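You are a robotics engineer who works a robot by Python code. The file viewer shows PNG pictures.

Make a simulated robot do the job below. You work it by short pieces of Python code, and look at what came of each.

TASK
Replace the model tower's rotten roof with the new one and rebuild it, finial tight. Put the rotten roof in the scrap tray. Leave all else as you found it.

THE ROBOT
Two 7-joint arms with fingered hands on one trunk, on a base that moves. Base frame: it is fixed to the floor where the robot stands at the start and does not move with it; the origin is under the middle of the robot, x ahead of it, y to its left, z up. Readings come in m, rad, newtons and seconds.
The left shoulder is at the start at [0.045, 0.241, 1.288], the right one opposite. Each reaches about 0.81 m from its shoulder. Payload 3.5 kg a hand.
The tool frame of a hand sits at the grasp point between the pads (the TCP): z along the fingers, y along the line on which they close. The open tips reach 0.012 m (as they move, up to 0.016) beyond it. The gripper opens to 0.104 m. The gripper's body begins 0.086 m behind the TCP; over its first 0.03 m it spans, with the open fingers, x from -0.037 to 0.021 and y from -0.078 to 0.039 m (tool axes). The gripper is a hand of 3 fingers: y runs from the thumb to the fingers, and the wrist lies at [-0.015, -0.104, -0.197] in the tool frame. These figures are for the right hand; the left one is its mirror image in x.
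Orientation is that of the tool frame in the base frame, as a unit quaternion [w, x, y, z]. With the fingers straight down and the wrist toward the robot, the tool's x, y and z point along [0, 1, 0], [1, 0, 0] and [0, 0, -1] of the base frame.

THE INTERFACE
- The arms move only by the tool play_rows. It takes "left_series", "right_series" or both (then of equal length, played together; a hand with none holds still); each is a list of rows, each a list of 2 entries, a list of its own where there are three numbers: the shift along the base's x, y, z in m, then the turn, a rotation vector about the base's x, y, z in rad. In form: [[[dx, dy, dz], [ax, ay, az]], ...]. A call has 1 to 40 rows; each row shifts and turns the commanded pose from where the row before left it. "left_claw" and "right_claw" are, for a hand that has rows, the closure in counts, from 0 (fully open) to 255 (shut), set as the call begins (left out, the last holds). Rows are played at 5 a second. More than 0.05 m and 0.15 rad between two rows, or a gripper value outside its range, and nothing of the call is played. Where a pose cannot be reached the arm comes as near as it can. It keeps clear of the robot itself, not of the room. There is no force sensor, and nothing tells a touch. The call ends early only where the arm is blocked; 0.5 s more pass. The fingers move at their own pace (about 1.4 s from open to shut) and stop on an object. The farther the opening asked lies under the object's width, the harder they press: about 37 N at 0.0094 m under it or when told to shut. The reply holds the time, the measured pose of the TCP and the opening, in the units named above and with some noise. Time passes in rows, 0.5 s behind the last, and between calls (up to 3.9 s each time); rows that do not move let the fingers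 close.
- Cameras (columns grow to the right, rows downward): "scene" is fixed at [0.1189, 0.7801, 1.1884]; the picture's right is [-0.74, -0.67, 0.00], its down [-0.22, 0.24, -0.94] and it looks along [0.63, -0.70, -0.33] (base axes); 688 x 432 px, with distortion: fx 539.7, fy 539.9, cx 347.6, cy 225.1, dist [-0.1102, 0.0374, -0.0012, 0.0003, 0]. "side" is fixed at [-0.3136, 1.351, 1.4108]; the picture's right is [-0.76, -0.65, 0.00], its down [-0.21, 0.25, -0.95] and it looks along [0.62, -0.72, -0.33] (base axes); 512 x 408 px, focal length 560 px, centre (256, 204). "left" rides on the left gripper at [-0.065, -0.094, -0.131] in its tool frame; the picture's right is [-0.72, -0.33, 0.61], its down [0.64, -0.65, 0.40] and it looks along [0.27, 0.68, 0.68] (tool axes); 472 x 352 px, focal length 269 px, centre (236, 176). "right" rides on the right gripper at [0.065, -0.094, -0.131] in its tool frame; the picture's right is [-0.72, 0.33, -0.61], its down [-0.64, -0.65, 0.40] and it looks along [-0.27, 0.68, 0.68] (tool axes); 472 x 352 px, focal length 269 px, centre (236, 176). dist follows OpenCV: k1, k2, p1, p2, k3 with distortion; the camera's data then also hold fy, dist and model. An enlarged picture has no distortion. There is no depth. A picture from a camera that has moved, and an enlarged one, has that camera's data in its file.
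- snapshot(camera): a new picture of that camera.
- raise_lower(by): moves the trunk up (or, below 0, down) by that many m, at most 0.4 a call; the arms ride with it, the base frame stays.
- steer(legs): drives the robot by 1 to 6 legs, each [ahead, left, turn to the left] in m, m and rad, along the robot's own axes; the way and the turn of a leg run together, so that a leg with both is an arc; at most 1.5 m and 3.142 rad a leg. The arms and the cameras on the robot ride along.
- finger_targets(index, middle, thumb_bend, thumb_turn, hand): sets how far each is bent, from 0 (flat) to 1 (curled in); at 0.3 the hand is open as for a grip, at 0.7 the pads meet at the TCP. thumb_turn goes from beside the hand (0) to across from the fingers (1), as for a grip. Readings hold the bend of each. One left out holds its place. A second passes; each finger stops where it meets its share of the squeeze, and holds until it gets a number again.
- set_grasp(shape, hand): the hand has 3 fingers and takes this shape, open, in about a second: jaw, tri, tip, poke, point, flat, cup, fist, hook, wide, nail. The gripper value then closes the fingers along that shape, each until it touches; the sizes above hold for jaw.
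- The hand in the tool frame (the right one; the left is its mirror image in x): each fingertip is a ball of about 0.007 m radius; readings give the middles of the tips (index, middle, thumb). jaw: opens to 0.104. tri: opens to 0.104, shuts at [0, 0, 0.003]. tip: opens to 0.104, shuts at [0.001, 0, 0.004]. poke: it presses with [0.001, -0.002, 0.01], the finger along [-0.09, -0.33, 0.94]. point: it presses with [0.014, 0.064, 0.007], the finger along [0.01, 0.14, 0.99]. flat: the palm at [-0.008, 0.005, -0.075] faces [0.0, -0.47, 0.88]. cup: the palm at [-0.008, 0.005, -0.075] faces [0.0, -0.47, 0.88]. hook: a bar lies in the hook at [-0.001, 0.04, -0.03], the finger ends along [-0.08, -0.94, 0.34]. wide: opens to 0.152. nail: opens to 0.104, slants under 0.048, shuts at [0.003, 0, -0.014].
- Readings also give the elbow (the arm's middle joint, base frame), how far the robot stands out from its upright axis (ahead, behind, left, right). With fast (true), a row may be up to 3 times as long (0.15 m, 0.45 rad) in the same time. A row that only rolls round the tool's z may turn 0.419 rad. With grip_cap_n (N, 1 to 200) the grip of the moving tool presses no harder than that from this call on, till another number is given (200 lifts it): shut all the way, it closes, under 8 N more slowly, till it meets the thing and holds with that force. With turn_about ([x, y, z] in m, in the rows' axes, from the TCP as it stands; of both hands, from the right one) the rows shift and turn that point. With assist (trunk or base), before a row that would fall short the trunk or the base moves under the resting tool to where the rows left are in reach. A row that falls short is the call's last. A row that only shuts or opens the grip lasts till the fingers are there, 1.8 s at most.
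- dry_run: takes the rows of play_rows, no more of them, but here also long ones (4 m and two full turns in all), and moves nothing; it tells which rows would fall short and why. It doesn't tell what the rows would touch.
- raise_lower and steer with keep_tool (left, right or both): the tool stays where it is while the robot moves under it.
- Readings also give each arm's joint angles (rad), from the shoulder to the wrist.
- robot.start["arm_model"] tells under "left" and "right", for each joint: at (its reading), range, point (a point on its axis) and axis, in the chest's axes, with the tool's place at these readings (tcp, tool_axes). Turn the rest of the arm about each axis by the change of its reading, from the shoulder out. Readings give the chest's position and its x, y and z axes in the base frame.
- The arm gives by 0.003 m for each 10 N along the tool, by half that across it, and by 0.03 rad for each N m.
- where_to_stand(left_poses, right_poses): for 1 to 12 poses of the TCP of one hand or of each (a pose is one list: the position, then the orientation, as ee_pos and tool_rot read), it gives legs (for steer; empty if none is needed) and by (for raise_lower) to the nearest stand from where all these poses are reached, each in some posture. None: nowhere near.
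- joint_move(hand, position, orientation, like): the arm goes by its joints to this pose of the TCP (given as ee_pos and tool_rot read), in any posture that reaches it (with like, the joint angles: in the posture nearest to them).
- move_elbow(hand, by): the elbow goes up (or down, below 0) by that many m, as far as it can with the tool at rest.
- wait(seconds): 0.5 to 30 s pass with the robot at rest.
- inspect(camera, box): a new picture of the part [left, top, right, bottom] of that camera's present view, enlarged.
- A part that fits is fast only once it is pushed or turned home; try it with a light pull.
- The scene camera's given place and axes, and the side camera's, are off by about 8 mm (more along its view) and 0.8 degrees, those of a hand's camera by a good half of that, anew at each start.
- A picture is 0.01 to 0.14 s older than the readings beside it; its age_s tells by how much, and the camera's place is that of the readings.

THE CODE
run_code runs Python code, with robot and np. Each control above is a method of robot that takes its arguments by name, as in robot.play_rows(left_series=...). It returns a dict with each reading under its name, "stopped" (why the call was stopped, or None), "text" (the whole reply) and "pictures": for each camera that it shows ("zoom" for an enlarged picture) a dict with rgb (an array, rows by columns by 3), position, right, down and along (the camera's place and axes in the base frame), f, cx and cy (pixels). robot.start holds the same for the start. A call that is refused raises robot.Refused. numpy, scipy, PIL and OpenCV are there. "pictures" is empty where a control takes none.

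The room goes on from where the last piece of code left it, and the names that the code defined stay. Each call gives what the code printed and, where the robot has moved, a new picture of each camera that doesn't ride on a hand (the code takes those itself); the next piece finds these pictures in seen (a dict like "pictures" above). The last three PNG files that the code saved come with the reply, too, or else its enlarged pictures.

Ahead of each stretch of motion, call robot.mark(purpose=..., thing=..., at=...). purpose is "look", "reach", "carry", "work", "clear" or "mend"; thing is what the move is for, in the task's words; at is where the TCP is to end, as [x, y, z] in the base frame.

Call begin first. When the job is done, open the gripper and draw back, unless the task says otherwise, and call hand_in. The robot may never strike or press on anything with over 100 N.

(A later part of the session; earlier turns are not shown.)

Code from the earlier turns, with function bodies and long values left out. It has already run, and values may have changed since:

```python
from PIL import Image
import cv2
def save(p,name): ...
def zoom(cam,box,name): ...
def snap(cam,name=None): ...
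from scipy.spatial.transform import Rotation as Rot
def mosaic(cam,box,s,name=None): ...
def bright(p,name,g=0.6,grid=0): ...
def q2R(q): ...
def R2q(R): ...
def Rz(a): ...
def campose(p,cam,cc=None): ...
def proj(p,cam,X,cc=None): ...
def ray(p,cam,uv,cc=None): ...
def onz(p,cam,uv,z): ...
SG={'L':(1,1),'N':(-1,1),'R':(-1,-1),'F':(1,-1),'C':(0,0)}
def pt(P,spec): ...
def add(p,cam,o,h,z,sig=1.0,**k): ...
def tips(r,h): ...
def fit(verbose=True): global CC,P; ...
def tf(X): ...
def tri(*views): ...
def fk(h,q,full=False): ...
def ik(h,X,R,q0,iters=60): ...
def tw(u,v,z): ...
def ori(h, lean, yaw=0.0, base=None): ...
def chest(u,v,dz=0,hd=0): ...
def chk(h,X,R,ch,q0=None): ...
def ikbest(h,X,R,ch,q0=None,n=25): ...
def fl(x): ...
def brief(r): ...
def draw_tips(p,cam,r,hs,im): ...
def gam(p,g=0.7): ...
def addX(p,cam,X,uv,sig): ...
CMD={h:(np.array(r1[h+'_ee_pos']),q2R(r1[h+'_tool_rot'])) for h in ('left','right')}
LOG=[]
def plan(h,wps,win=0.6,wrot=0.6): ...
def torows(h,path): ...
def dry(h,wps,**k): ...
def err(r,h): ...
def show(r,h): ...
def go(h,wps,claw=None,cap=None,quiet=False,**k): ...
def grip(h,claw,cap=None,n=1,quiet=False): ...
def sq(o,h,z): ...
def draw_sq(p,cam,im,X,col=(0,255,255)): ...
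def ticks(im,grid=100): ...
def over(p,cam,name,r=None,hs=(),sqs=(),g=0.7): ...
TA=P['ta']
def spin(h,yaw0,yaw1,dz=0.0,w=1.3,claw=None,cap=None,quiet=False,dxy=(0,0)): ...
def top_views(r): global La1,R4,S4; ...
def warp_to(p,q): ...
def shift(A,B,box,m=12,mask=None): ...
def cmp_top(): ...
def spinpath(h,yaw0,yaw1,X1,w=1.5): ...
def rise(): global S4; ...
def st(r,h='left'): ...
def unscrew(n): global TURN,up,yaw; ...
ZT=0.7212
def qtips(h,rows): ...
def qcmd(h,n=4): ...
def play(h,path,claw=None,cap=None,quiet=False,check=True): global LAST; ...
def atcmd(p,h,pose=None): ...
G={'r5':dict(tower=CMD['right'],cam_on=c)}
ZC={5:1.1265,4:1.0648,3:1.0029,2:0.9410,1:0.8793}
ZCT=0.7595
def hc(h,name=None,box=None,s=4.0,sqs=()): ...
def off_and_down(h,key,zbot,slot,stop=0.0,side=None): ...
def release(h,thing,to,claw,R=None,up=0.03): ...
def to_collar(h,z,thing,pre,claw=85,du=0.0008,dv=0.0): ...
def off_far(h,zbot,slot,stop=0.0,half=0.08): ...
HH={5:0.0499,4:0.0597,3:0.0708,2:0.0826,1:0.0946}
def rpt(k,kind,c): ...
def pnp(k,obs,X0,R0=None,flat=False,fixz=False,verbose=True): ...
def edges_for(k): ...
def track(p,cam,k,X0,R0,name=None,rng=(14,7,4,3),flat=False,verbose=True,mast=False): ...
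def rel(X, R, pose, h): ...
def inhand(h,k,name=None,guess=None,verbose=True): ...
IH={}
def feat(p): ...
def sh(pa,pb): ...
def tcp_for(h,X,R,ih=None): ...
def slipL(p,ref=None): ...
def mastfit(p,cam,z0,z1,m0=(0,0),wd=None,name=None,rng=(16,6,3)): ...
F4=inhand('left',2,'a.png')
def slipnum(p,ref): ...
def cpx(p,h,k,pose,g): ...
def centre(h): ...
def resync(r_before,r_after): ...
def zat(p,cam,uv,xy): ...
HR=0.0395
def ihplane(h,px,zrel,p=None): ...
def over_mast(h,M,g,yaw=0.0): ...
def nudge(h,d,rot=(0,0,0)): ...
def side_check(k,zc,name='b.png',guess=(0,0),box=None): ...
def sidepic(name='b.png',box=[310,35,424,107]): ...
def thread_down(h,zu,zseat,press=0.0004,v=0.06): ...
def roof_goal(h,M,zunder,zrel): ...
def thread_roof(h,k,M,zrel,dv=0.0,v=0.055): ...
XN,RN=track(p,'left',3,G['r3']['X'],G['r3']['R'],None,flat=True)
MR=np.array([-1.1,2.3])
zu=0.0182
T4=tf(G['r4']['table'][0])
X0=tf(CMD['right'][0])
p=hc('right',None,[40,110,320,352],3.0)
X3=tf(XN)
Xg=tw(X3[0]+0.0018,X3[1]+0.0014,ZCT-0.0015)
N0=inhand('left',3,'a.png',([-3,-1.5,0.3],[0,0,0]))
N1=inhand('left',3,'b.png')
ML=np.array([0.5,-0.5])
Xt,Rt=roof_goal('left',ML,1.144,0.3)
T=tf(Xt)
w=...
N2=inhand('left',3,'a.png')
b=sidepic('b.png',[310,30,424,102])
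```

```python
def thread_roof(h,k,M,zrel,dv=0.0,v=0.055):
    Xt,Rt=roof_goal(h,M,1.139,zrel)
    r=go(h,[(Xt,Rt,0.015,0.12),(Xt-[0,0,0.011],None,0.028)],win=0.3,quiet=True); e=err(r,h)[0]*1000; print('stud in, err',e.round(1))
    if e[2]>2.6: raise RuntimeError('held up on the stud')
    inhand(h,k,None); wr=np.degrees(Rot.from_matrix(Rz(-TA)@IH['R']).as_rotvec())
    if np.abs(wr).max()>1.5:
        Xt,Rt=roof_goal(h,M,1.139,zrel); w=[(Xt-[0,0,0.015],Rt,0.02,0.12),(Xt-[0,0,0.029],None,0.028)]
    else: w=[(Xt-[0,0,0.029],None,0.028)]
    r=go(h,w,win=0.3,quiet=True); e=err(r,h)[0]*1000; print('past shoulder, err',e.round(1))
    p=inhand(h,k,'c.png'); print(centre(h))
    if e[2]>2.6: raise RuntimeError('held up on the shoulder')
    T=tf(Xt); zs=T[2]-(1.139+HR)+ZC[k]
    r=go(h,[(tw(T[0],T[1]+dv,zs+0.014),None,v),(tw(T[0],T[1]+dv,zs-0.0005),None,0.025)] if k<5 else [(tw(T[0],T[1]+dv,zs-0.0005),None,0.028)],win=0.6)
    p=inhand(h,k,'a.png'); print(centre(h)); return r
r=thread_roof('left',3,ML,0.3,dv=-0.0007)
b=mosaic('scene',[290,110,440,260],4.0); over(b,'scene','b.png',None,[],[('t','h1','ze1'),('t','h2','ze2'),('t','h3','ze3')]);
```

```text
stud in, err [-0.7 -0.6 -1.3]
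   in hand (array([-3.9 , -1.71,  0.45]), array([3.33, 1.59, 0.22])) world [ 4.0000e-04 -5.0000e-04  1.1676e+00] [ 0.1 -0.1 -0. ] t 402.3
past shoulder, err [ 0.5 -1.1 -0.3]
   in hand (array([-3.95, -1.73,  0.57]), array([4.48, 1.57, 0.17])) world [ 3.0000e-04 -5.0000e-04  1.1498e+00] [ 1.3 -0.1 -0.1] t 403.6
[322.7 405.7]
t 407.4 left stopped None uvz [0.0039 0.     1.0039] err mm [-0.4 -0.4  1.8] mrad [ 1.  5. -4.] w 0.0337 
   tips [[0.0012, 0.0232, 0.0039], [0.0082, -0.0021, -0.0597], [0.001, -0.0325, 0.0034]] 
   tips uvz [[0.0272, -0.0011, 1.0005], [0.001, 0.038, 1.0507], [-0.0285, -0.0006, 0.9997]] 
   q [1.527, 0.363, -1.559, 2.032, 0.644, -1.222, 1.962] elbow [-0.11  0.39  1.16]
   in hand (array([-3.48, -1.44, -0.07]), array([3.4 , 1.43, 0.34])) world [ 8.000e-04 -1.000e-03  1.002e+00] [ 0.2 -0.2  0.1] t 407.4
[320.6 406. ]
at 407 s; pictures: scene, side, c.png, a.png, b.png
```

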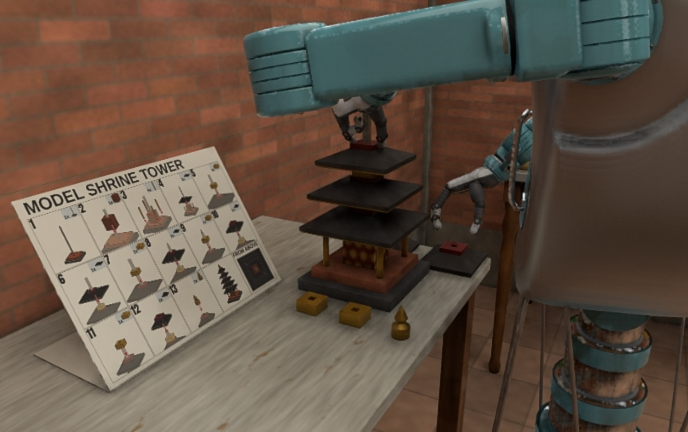

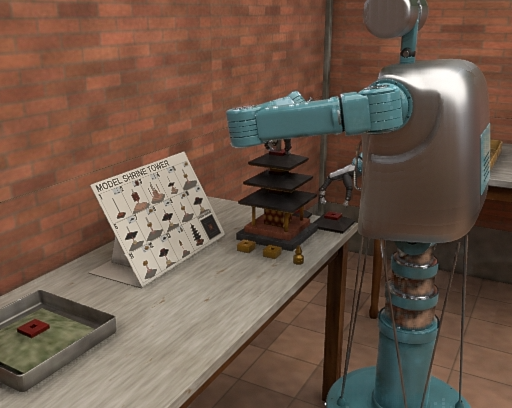

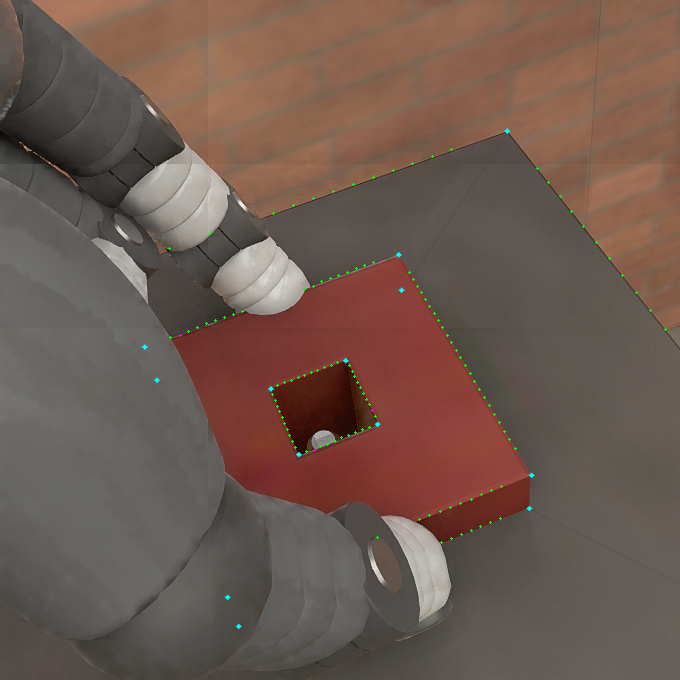

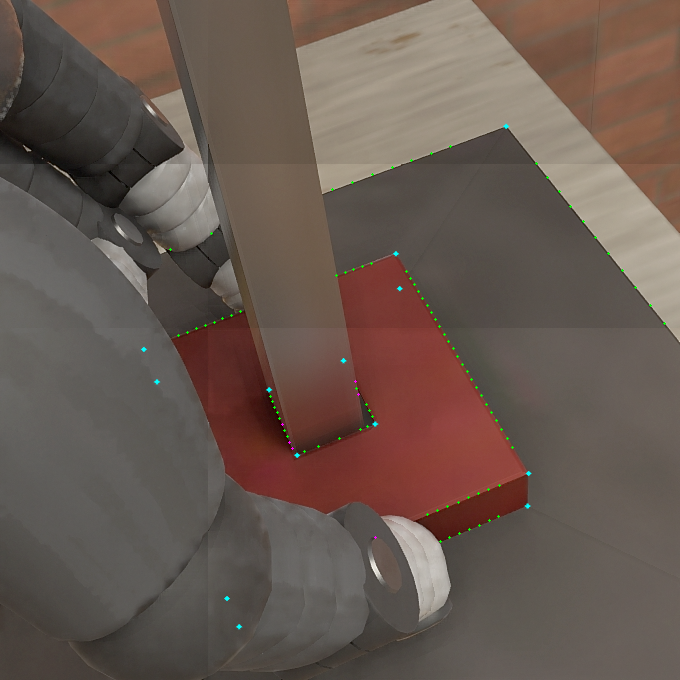

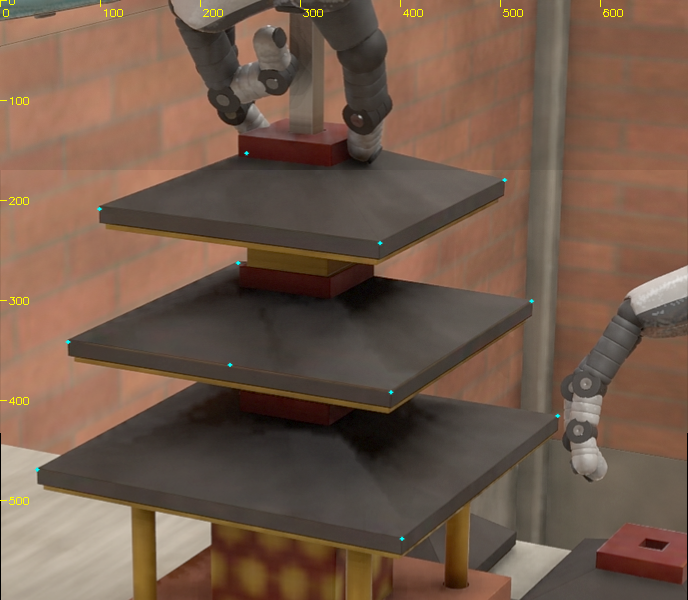

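```python
import inspect as _i
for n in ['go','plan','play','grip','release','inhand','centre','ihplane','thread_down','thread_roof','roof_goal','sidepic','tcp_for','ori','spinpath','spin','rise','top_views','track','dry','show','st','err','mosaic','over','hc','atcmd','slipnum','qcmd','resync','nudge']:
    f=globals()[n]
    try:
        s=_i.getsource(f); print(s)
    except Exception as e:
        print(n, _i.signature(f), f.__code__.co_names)
for k,v in G.items():
    print(k, list(v.keys()))
    for kk in ['tower','table']:
        if kk in v: print('   ',kk,np.round(tf(v[kk][0]),4))
    if 'X' in v: print('    X',np.round(tf(v['X']),4))
    if 'ih' in v: print('    ih',v['ih'])
print(IH.keys() if isinstance(IH,dict) else IH, ML, MR)
```

```text
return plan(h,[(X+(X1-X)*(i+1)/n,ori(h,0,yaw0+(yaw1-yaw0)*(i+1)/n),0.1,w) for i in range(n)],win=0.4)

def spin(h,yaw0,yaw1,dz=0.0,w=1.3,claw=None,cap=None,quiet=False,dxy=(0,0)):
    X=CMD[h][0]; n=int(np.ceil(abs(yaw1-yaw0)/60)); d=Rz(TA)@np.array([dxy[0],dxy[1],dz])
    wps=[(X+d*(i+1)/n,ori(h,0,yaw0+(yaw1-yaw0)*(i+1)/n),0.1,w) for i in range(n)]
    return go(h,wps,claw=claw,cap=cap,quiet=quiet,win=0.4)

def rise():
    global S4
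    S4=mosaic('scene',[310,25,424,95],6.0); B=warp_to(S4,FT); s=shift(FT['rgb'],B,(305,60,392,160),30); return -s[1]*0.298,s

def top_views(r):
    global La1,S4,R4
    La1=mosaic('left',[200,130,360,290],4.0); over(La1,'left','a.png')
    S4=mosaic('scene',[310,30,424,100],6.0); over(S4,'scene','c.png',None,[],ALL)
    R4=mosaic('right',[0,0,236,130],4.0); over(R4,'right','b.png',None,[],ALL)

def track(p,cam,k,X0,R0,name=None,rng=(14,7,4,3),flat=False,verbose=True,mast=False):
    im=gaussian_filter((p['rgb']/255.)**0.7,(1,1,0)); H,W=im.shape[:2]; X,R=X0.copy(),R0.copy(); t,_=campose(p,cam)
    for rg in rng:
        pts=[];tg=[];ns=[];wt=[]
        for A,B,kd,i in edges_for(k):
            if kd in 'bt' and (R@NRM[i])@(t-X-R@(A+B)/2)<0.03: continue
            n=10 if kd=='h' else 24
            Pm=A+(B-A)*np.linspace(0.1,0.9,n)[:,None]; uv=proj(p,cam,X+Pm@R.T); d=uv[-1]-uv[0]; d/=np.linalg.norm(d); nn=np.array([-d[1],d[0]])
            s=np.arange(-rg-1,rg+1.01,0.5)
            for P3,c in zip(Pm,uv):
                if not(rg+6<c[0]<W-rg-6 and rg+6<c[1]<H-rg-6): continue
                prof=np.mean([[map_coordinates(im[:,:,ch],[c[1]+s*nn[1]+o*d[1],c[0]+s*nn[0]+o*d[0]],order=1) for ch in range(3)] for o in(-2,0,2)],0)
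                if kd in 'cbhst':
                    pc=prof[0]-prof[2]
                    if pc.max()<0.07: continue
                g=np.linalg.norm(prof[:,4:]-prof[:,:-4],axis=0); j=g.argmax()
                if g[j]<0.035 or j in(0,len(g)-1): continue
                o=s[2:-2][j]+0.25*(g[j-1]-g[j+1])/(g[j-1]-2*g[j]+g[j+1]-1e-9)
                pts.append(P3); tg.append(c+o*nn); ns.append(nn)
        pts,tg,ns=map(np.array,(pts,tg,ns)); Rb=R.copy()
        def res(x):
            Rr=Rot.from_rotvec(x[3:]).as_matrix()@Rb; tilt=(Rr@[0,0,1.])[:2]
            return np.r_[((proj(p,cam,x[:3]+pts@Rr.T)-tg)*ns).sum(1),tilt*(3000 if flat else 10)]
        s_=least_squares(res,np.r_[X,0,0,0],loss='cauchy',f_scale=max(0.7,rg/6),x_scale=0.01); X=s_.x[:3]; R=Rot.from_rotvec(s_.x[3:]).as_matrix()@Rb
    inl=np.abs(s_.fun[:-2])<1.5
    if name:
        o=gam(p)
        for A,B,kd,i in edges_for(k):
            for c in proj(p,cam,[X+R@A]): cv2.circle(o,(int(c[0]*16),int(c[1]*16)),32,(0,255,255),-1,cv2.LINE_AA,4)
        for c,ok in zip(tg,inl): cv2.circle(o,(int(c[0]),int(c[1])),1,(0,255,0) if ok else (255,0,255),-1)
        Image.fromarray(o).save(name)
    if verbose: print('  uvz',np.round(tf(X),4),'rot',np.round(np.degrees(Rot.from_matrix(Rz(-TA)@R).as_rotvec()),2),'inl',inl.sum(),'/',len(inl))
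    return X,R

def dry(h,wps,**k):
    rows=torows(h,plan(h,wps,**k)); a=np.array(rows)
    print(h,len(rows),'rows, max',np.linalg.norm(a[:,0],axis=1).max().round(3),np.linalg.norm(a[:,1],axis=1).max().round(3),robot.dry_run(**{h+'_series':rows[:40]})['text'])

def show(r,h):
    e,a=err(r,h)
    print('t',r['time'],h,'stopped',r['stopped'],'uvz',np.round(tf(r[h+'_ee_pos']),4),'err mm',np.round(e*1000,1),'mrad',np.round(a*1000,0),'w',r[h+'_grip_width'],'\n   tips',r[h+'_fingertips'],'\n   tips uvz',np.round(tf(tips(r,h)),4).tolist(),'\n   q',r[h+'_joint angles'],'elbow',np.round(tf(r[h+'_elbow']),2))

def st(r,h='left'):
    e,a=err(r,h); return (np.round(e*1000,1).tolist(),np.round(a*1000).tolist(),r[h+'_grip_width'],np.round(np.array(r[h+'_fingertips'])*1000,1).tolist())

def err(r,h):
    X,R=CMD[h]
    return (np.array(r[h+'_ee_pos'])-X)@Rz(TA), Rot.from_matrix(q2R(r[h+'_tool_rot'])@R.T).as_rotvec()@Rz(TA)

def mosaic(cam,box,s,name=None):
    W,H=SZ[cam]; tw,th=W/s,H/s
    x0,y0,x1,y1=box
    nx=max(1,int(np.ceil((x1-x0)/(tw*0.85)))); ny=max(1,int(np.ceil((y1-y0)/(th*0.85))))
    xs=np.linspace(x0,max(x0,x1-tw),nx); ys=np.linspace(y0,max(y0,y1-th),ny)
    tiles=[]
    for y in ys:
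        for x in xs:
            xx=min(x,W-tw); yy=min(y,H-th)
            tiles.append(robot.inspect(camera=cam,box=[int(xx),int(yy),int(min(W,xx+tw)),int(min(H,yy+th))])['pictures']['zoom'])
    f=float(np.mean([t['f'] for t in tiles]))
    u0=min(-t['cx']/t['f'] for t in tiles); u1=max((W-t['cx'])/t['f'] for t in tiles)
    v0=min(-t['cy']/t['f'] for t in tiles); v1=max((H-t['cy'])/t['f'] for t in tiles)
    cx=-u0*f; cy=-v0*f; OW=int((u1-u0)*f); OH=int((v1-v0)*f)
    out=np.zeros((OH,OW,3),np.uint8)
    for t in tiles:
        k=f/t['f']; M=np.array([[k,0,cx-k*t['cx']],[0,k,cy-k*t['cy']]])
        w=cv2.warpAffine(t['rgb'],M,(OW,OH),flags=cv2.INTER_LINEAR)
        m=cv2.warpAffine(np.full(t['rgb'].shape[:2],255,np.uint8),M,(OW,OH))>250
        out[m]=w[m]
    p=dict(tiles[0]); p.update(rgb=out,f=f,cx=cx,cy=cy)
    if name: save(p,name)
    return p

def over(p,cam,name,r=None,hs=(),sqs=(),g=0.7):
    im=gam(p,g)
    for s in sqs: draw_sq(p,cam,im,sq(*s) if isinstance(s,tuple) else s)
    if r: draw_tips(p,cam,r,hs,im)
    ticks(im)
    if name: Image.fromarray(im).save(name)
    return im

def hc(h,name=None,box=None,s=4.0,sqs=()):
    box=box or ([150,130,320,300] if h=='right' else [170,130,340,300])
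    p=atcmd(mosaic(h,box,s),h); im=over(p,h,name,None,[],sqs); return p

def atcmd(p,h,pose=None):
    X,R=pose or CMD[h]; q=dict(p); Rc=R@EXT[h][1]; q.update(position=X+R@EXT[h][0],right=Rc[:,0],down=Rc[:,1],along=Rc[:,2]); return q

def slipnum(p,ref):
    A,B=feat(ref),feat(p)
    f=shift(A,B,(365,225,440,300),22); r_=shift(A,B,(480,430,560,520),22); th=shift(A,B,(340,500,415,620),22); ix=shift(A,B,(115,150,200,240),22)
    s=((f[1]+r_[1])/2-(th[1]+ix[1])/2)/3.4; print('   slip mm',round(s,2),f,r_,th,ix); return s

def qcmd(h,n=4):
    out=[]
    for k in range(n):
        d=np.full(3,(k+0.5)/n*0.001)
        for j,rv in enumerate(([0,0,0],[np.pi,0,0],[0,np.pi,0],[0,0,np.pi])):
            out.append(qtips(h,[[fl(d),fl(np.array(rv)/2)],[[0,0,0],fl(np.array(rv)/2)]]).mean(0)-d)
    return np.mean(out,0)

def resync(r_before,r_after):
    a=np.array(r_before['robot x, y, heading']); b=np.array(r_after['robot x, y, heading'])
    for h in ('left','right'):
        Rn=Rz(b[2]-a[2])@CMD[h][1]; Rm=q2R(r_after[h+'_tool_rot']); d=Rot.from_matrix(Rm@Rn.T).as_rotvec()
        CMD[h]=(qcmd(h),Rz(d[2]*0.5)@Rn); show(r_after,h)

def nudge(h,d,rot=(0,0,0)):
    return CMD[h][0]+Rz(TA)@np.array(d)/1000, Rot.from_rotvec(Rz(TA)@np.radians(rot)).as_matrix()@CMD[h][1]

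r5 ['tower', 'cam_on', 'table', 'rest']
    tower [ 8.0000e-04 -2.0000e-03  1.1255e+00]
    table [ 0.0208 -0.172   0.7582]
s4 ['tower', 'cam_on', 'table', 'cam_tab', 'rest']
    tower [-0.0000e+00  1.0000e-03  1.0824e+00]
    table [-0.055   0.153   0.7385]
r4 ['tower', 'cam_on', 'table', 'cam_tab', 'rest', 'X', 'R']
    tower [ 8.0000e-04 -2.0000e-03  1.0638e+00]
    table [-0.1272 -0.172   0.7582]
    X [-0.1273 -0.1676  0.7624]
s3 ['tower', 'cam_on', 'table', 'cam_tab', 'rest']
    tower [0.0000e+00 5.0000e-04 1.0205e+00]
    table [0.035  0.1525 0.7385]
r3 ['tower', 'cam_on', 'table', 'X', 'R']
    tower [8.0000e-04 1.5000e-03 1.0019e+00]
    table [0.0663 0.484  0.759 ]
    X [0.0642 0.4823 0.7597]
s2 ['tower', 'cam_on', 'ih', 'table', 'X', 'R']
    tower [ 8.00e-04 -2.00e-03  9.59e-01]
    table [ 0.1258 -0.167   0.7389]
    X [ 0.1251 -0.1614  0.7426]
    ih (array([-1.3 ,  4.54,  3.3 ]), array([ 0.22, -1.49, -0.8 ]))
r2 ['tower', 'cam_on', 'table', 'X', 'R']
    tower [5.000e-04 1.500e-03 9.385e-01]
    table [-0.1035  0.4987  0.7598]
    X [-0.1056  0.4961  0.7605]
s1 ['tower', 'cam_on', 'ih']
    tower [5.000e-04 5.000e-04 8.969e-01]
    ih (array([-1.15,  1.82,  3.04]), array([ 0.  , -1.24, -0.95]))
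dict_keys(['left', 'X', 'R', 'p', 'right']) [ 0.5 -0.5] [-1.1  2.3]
at 407 s; pictures: none, as the robot has not moved
```

```python
h='left'
X=tf(CMD[h][0]); print(X)
hov=tw(0.035,0.158,0.795)
robot.mark(purpose='clear',thing='roof 3',at=fl(tw(0.015,0.13,1.02)))
path=[CMD[h]]*2+plan(h,[(tw(X[0],X[1]+0.008,X[2]+0.013),None,0.05),(tw(0.01,0.09,1.03),None,0.13),(tw(0.03,0.165,0.99),ori(h,28),0.16),(hov,None,0.17)],win=0.6)
n1=7
print(len(path),[np.round(tf(p[0]),3).tolist() for p in path])
print(robot.dry_run(left_series=torows(h,path))['text'])
```

```text
[4.30330754e-03 4.67491196e-04 1.00211469e+00]
19 [[0.004, 0.0, 1.002], [0.004, 0.0, 1.002], [0.004, 0.001, 1.003], [0.004, 0.003, 1.007], [0.005, 0.011, 1.013], [0.006, 0.03, 1.019], [0.007, 0.054, 1.023], [0.009, 0.078, 1.027], [0.014, 0.103, 1.022], [0.02, 0.129, 1.009], [0.027, 0.152, 0.994], [0.03, 0.163, 0.97], [0.031, 0.163, 0.939], [0.032, 0.162, 0.907], [0.033, 0.161, 0.875], [0.034, 0.16, 0.843], [0.035, 0.159, 0.813], [0.035, 0.158, 0.797], [0.035, 0.158, 0.795]]
every row is in reach
left fingertips at the last pose, as now bent (base frame): [[0.763, 0.175, 0.79], [0.731, 0.204, 0.842], [0.708, 0.163, 0.791]]
at 407 s; pictures: scene, side
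```

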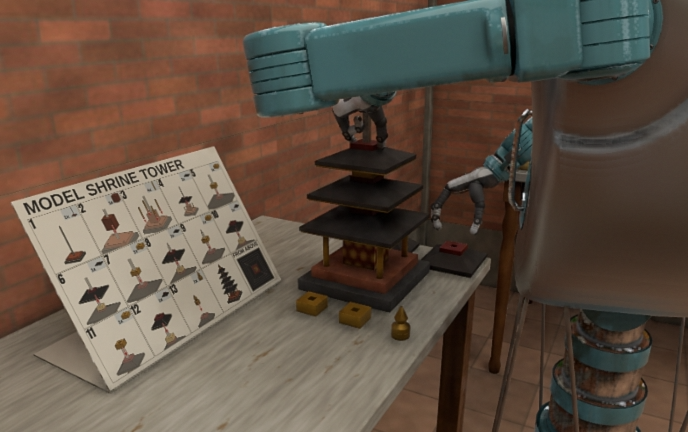

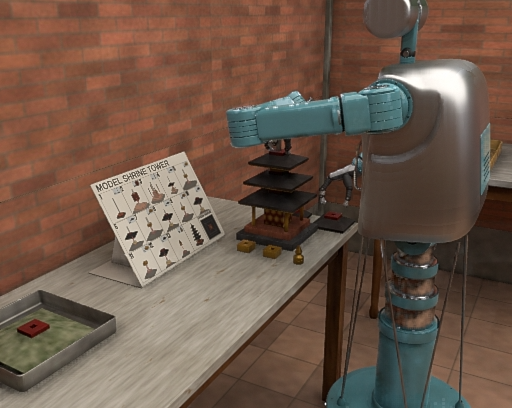

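```python
r=play(h,path[:9],claw=85,quiet=True) if False else None
robot.mark(purpose='reach',thing='spacer 3',at=fl(hov)) if False else None
r=play(h,path,claw=85)
robot.mark(purpose='reach',thing='spacer 3',at=fl(tw(0.035,0.1525,0.7388)))
r=robot.set_grasp(shape='jaw',hand='left'); LAST=r; show(r,h)
p=hc(h,None,box=[150,150,340,350],s=4.0)
X,R=track(p,h,0,tw(0.035,0.152,ZT+0.022),Rz(TA),'a.png',flat=True)
G['s3']['X'],G['s3']['R']=X,R
```

```text
t 412.6 left stopped None uvz [0.034  0.1574 0.7945] err mm [-1.  -0.6 -0.5] mrad [-0. -2.  1.] w 0.0694 
   tips [[-0.0003, 0.0417, 0.0038], [0.0074, -0.0043, -0.048], [0.0004, -0.0437, 0.0031]] 
   tips uvz [[0.0757, 0.1554, 0.7913], [0.0297, 0.1865, 0.8334], [-0.0097, 0.1563, 0.7915]] 
   q [1.115, 0.716, -1.663, 1.773, 0.293, -0.667, 1.794] elbow [-0.19  0.49  1.07]
t 413.5 left stopped None uvz [0.034  0.1573 0.7947] err mm [-1.  -0.7 -0.3] mrad [-2. -3.  1.] w 0.0935 
   tips [[-0.0062, 0.0587, 0.0034], [0.0107, 0.0504, 0.0037], [-0.0002, -0.0603, 0.0025]] 
   tips uvz [[0.0927, 0.1503, 0.7948], [0.0844, 0.1651, 0.7865], [-0.0263, 0.1559, 0.7924]] 
   q [1.115, 0.716, -1.663, 1.775, 0.293, -0.667, 1.794] elbow [-0.19  0.49  1.07]
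  uvz [0.0345 0.1522 0.7423] rot [ 0.   -0.   -0.13] inl 99 / 106
at 414 s; pictures: scene, side, a.png
```

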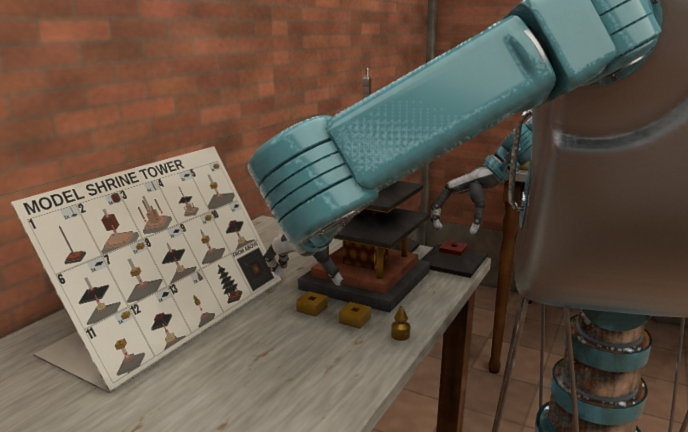

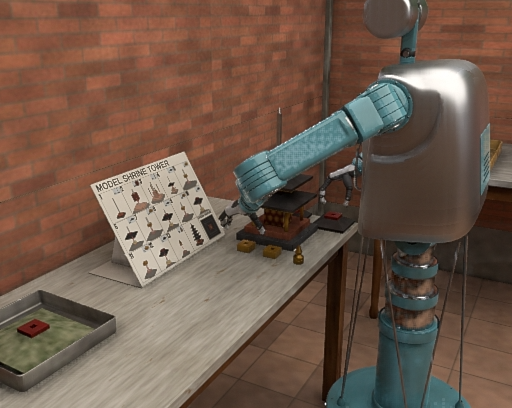

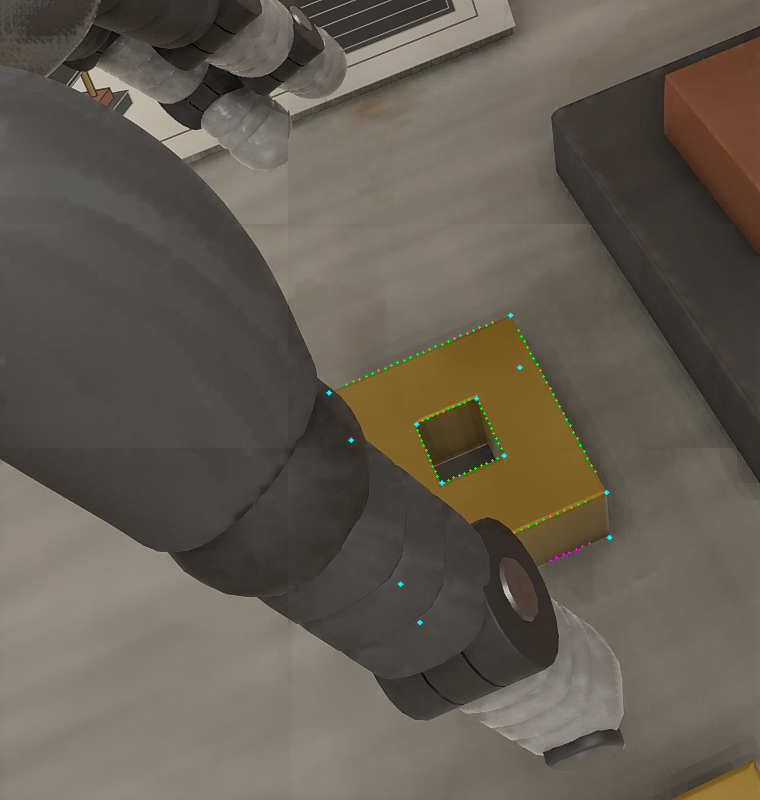

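```python
h='left'
r=go(h,[(tw(0.0352,0.1535,0.765),None,0.07),(tw(0.0352,0.1527,0.7386),None,0.05)],claw=100,win=0.5)
r=grip(h,255,cap=17,n=5)
robot.mark(purpose='carry',thing='spacer 3',at=fl(tw(0,0,1.0205)))
r=go(h,[(tw(0.0352,0.156,0.775),None,0.06)],win=0.4)
p=inhand(h,0,'a.png',guess=([-1,0,3.8],[0,0,0])); print(centre(h), ihplane(h,centre(h),4.4))
```

```text
t 418.5 left stopped None uvz [0.0344 0.151  0.7385] err mm [-0.8 -1.7 -0.1] mrad [-0. -2.  1.] w 0.0619 
   tips [[-0.0062, 0.0383, 0.004], [0.011, 0.0391, 0.0033], [0.0002, -0.0394, 0.0035]] 
   tips uvz [[0.0727, 0.1437, 0.7379], [0.0735, 0.1592, 0.7305], [-0.005, 0.1495, 0.7353]] 
   q [1.0, 0.627, -1.653, 1.587, 0.164, -0.567, 1.847] elbow [-0.2   0.46  1.04]
t 420.4 left stopped None uvz [0.0344 0.1511 0.7387] err mm [-0.8 -1.6  0.1] mrad [-2. -3.  1.] w 0.0353 
   tips [[-0.0057, 0.0246, 0.0037], [0.0106, 0.0244, 0.0036], [0.0003, -0.0274, 0.0032]] 
   tips uvz [[0.059, 0.1444, 0.7382], [0.0588, 0.1588, 0.7306], [0.007, 0.1499, 0.7357]] 
   q [1.0, 0.627, -1.653, 1.587, 0.162, -0.567, 1.847] elbow [-0.2   0.46  1.04]
t 421.9 left stopped None uvz [0.0335 0.1547 0.7728] err mm [-1.7 -1.3 -2.2] mrad [-2. -3.  1.] w 0.035 
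   tips [[-0.0057, 0.0246, 0.0037], [0.0106, 0.0244, 0.0036], [0.0003, -0.0274, 0.0032]] 
   tips uvz [[0.0581, 0.1479, 0.7723], [0.058, 0.1624, 0.7647], [0.0061, 0.1534, 0.7698]] 
   q [1.066, 0.686, -1.651, 1.712, 0.248, -0.635, 1.805] elbow [-0.19  0.48  1.06]
   in hand (array([-0.41,  0.36,  4.7 ]), array([-0.94,  1.84, -0.25])) world [0.0348 0.1564 0.7797] [-0.9  1.8 -0.2] t 421.9
[298.2 380. ] [-0.21181922  0.35266295  4.4       ]
at 422 s; pictures: scene, side, a.png
```

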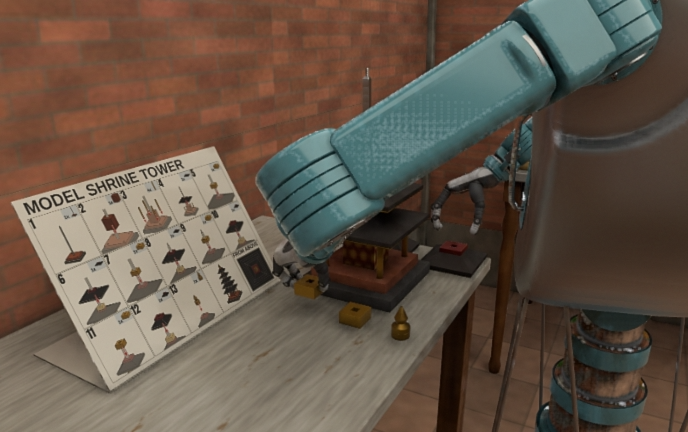

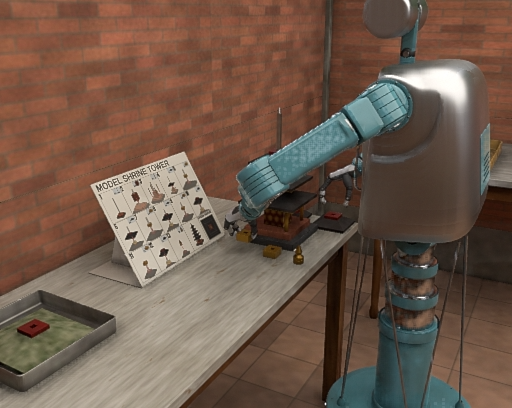

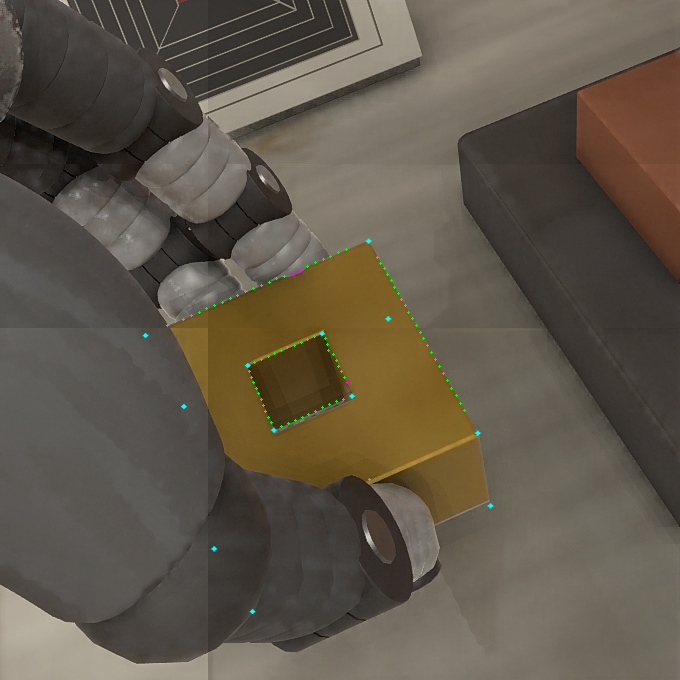

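```python
g=ihplane(h,centre(h),4.4); U,V=(ML-g[:2])/1000; zu=0.0176; print(U,V)
r=go(h,[(tw(0.025,0.16,0.99),None,0.16),(tw(0.01,0.10,1.165),None,0.16),(tw(U,V+0.012,1.172),None,0.12),(tw(U,V,1.142+zu),None,0.04)],win=0.7)
p=inhand(h,0,'a.png'); print(centre(h), ihplane(h,centre(h),4.4)); b=sidepic()
```

```text
0.0007118192212638123 -0.0008526629459646821
t 426.8 left stopped None uvz [-1.1000e-03 -2.1000e-03  1.1585e+00] err mm [-1.8 -1.3 -1.1] mrad [-0. -2.  1.] w 0.035 
   tips [[-0.0057, 0.0246, 0.0037], [0.0106, 0.0244, 0.0036], [0.0003, -0.0274, 0.0032]] 
   tips uvz [[0.0235, -0.0089, 1.1579], [0.0233, 0.0055, 1.1504], [-0.0285, -0.0034, 1.1555]] 
   q [1.941, 0.314, -1.417, 1.939, 1.164, -1.335, 1.866] elbow [-0.11  0.38  1.28]
   in hand (array([0.33, 0.32, 3.26]), array([-0.72, -0.57, -0.49])) world [ 1.0000e-03 -5.0000e-04  1.1629e+00] [-0.7 -0.6 -0.5] t 426.8
[298.5 381. ] [-0.40535719  0.37376415  4.4       ]
at 427 s; pictures: scene, side, a.png, b.png
```

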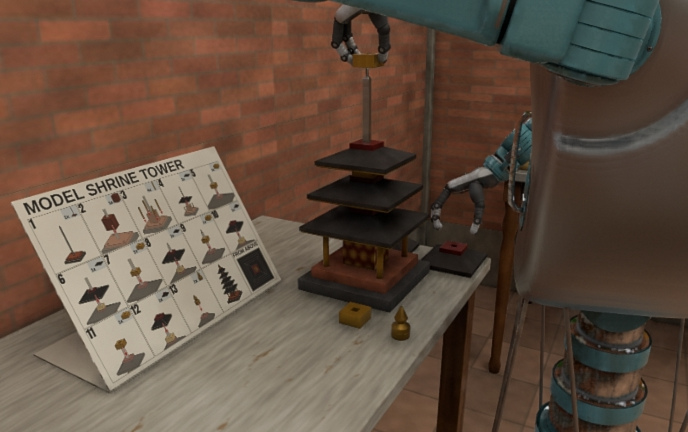

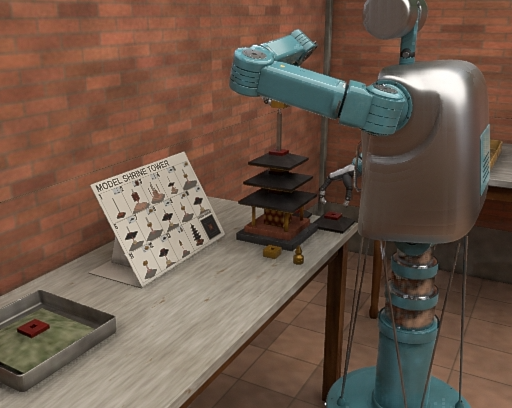

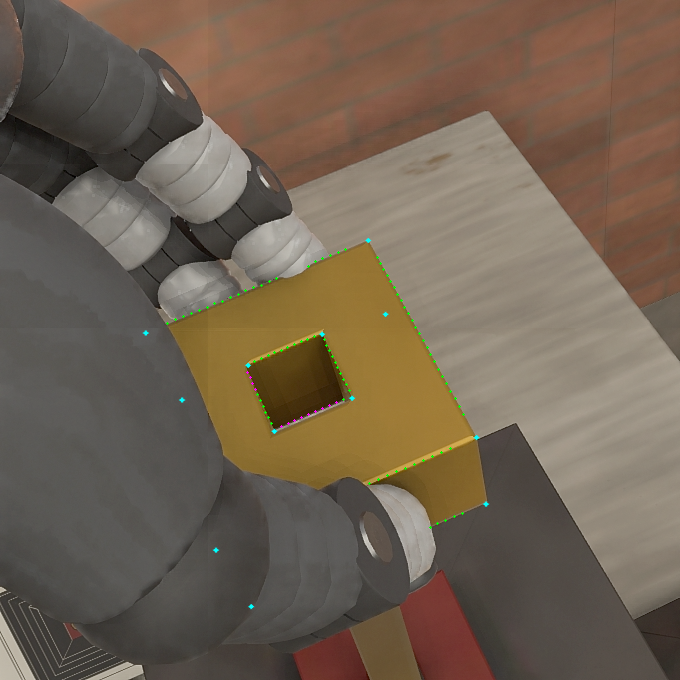

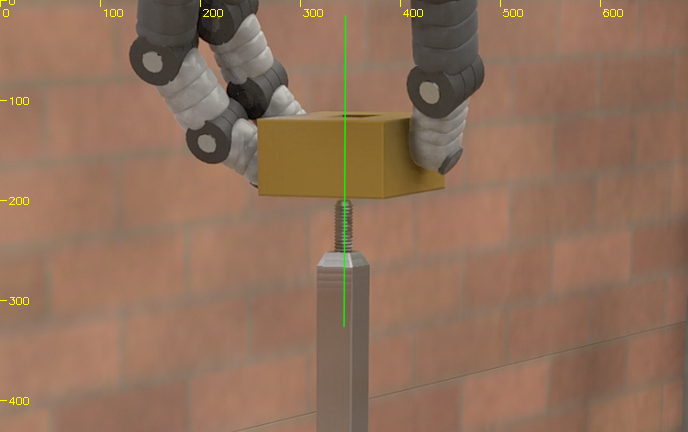

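```python
def edgesx(b,y0,y1,x0,x1):
    im=b['rgb'][y0:y1,x0:x1].astype(float).mean(0); g=np.linalg.norm(im[2:]-im[:-2],axis=1); 
    from scipy.signal import find_peaks
    pk,_=find_peaks(g,height=8); return [(int(x0+1+k),int(g[k])) for k in pk]
print(edgesx(b,175,186,230,470)); print(edgesx(b,300,330,290,400))
for c in ([0,0],[0.001,-0.0005]):
    pts=[tw(c[0]+a*0.0209,c[1]+bb*0.0209,1.143) for a,bb in ((1,1),(-1,1),(-1,-1),(1,-1))]
    print(c,proj(b,'scene',pts).round(1).tolist())
pts=[tw(a*0.006,bb*0.006,1.10) for a,bb in ((1,1),(-1,1),(-1,-1),(1,-1))]; print(proj(b,'scene',pts).round(1).tolist())
for hh,c,rr in LOG[-60:]:
    t=tf(c[0])
    if abs(t[0])<0.01 and abs(t[1])<0.01: print(hh,rr['time'],np.round(t,4),np.round((np.array(rr[hh+'_ee_pos'])-c[0])@Rz(TA)*1000,1))
```

```text
[(245, 9), (249, 25), (253, 10), (258, 23), (381, 8), (383, 23), (444, 35)]
[(316, 33), (350, 26), (352, 35), (369, 63)]
[0, 0] [[250.4, 182.2], [375.8, 185.1], [436.7, 177.7], [314.6, 175.1]]
[0.001, -0.0005] [[248.3, 182.0], [373.5, 184.9], [434.4, 177.6], [312.5, 174.9]]
[[317.2, 327.2], [352.3, 328.9], [369.9, 325.3], [335.1, 323.7]]
left 223.6 [5.000e-04 1.500e-03 9.385e-01] [ 0.3 -0.4 -1. ]
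left 226.8 [5.000e-04 1.500e-03 9.385e-01] [ 2.4 -1.1  3.9]
left 228.2 [5.000e-04 1.500e-03 9.585e-01] [ 1.9 -0.4 -0.9]
left 231.3 [9.0000e-04 8.0000e-04 1.0285e+00] [1.4 0.3 0.3]
left 235.7 [9.0000e-04 1.0000e-03 1.1655e+00] [ 0.7 -0.  -0.5]
right 250.6 [5.000e-04 5.000e-04 8.969e-01] [ 0.9 -0.5  0.8]
right 253.0 [5.000e-04 5.000e-04 8.969e-01] [ 0.9 -0.6  0.9]
left 265.6 [0.0012 0.0012 0.8783] [ 1.3  1.8 -0.3]
left 268.8 [0.0012 0.0012 0.8783] [1.3 0.1 3. ]
left 270.5 [0.0012 0.0012 0.9003] [ 1.2 -0.9 -2.8]
left 274.6 [0.0012 0.0012 1.0203] [ 2.5 -0.4 -0.1]
left 279.5 [1.2000e-03 9.0000e-04 1.1663e+00] [ 0.6 -0.4 -1.2]
left 311.9 [ 1.7000e-03 -4.0000e-04  1.1838e+00] [-0.4 -1.7  0.6]
left 313.3 [3.5000e-03 5.0000e-04 1.1688e+00] [ 0.5  0.4 -0. ]
left 315.4 [4.0000e-03 6.0000e-04 1.1468e+00] [-0.6 -0.8 -0. ]
left 321.3 [4.000e-03 6.000e-04 8.798e-01] [-0.9 -0.5  0.6]
right 331.3 [9.0000e-04 9.0000e-04 1.1586e+00] [ 1.6 -0.9 -0. ]
right 333.4 [9.0000e-04 9.0000e-04 1.1306e+00] [-0.7 -0.2  1.8]
right 338.2 [0.0009 0.0009 0.8966] [-1.6  0.4  0.6]
left 355.8 [3.1000e-03 1.0000e-04 1.1829e+00] [ 0.4  0.1 -1.2]
left 357.3 [ 3.0000e-03 -2.0000e-04  1.1678e+00] [-0.9 -2.4 -0. ]
left 358.6 [ 3.0000e-03 -2.0000e-04  1.1498e+00] [-1.3 -0.7  0.7]
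left 363.5 [ 0.003  -0.0012  0.9408] [-0.9  0.6  1.3]
right 377.2 [5.0000e-04 2.4000e-03 1.1596e+00] [-1.6  1.6 -0.8]
right 379.0 [5.0000e-04 2.4000e-03 1.1312e+00] [-0.5  0.1 -2.3]
right 382.9 [5.000e-04 2.400e-03 9.588e-01] [ 0.2 -1.1  0.1]
left 400.4 [0.0047 0.0021 1.1833] [-1.4 -0.2 -1.2]
left 402.3 [0.0043 0.0012 1.1672] [-0.7 -0.6 -1.3]
left 403.6 [0.0043 0.0012 1.1492] [ 0.5 -1.1 -0.3]
left 407.4 [4.3000e-03 5.0000e-04 1.0021e+00] [-0.4 -0.4  1.8]
left 426.8 [ 7.0000e-04 -9.0000e-04  1.1596e+00] [-1.8 -1.3 -1.1]
at 427 s; pictures: none, as the robot has not moved
```

```python
pL=atcmd(mosaic('left',[190,200,380,352],4.0),'left')
X,R=track(pL,'left',3,tw(0,0,ZC[3]),Rz(TA),'c.png',flat=True)
im=gam(pL,0.6)
for a,bb in ((1,1),(-1,1),(-1,-1),(1,-1)):
    x=proj(pL,'left',[tw(a*0.006,bb*0.006,1.003),tw(a*0.006,bb*0.006,1.117)]); print(x.round(1).tolist())
    cv2.line(im,(int(x[0,0]*16),int(x[0,1]*16)),(int(x[1,0]*16),int(x[1,1]*16)),(0,255,0),1,cv2.LINE_AA,4)
ticks(im); Image.fromarray(im).save('a.png')
es=[]
for i in range(8):
    rr=robot.snapshot(camera='left'); 
    if 'left_ee_pos' in rr: es.append(err(rr,'left')[0]*1000)
print(np.round(es,1), np.mean(es,0) if es else None)
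```

```text
uvz [2.0000e-03 7.0000e-04 1.0061e+00] rot [ 0.01 -0.   -0.29] inl 156 / 169
[[296.3, 403.1], [221.3, 217.3]]
[[314.3, 447.3], [243.7, 272.2]]
[[355.8, 428.5], [302.5, 246.4]]
[[336.6, 384.9], [277.9, 192.7]]
[] None
at 427 s; pictures: c.png, a.png
```

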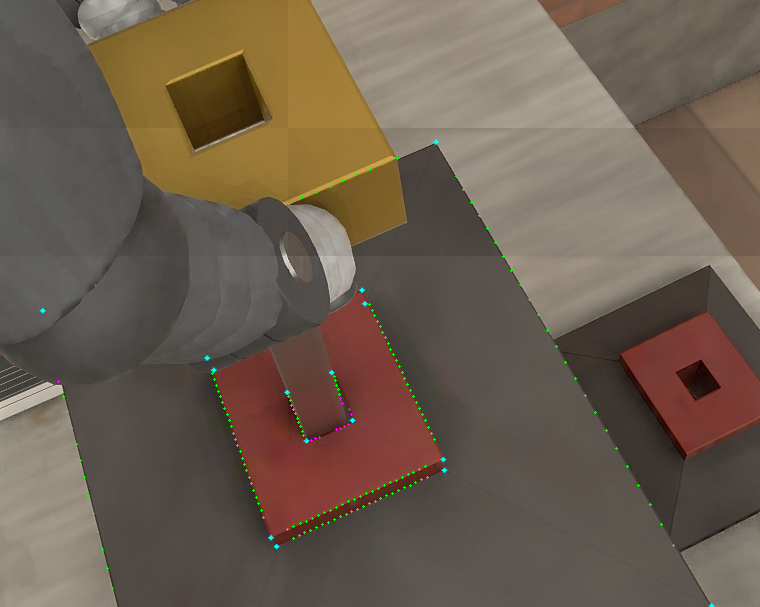

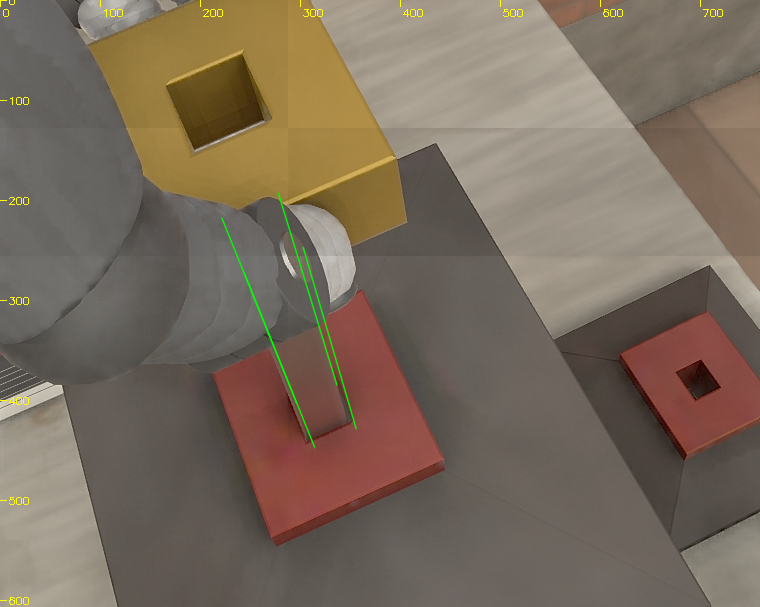

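```python
U,V=U+0.0018,V+0.0011
r=go(h,[(tw(U,V,1.137+zu),None,0.015),(tw(U,V,1.113+zu),None,0.03)],win=0.3,quiet=True); e=err(r,h)[0]*1000; print('past shoulder, err',e.round(1))
p=inhand(h,0,'c.png'); print(centre(h)); b=sidepic()
if e[2]<2.6 and abs(centre(h)[1]-381)<8:
    r=go(h,[(tw(U,V-0.0004,ZC[3]+zu+0.014),None,0.065),(tw(U,V-0.0004,ZC[3]+zu-0.0004),None,0.025)],win=0.6)
    p=inhand(h,0,'a.png'); print(centre(h))
```

```text
past shoulder, err [-1.7 -0.2 -0.9]
   in hand (array([0.41, 0.29, 3.04]), array([-0.8 , -0.89, -0.43])) world [2.9000e-03 5.0000e-04 1.1336e+00] [-0.8 -0.9 -0.4] t 428.9
[298.8 381.3]
t 431.9 left stopped None uvz [ 0.002  -0.0011  1.0231] err mm [-0.5 -0.9  3. ] mrad [-3. -1.  1.] w 0.0342 
   tips [[-0.0049, 0.024, 0.0041], [0.0115, 0.0242, 0.0041], [-0.0007, -0.0263, 0.0027]] 
   tips uvz [[0.026, -0.0073, 1.0218], [0.0262, 0.0071, 1.0141], [-0.0243, -0.003, 1.021]] 
   q [1.684, 0.328, -1.632, 2.014, 0.782, -1.218, 2.009] elbow [-0.1   0.38  1.2 ]
   in hand (array([ 0.32, -0.27,  3.45]), array([ 0.25, -0.4 ,  0.98])) world [ 2.8000e-03 -4.0000e-04  1.0235e+00] [ 0.3 -0.4  1. ] t 431.9
[301.7 379. ]
at 432 s; pictures: scene, side, c.png, b.png, a.png
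```

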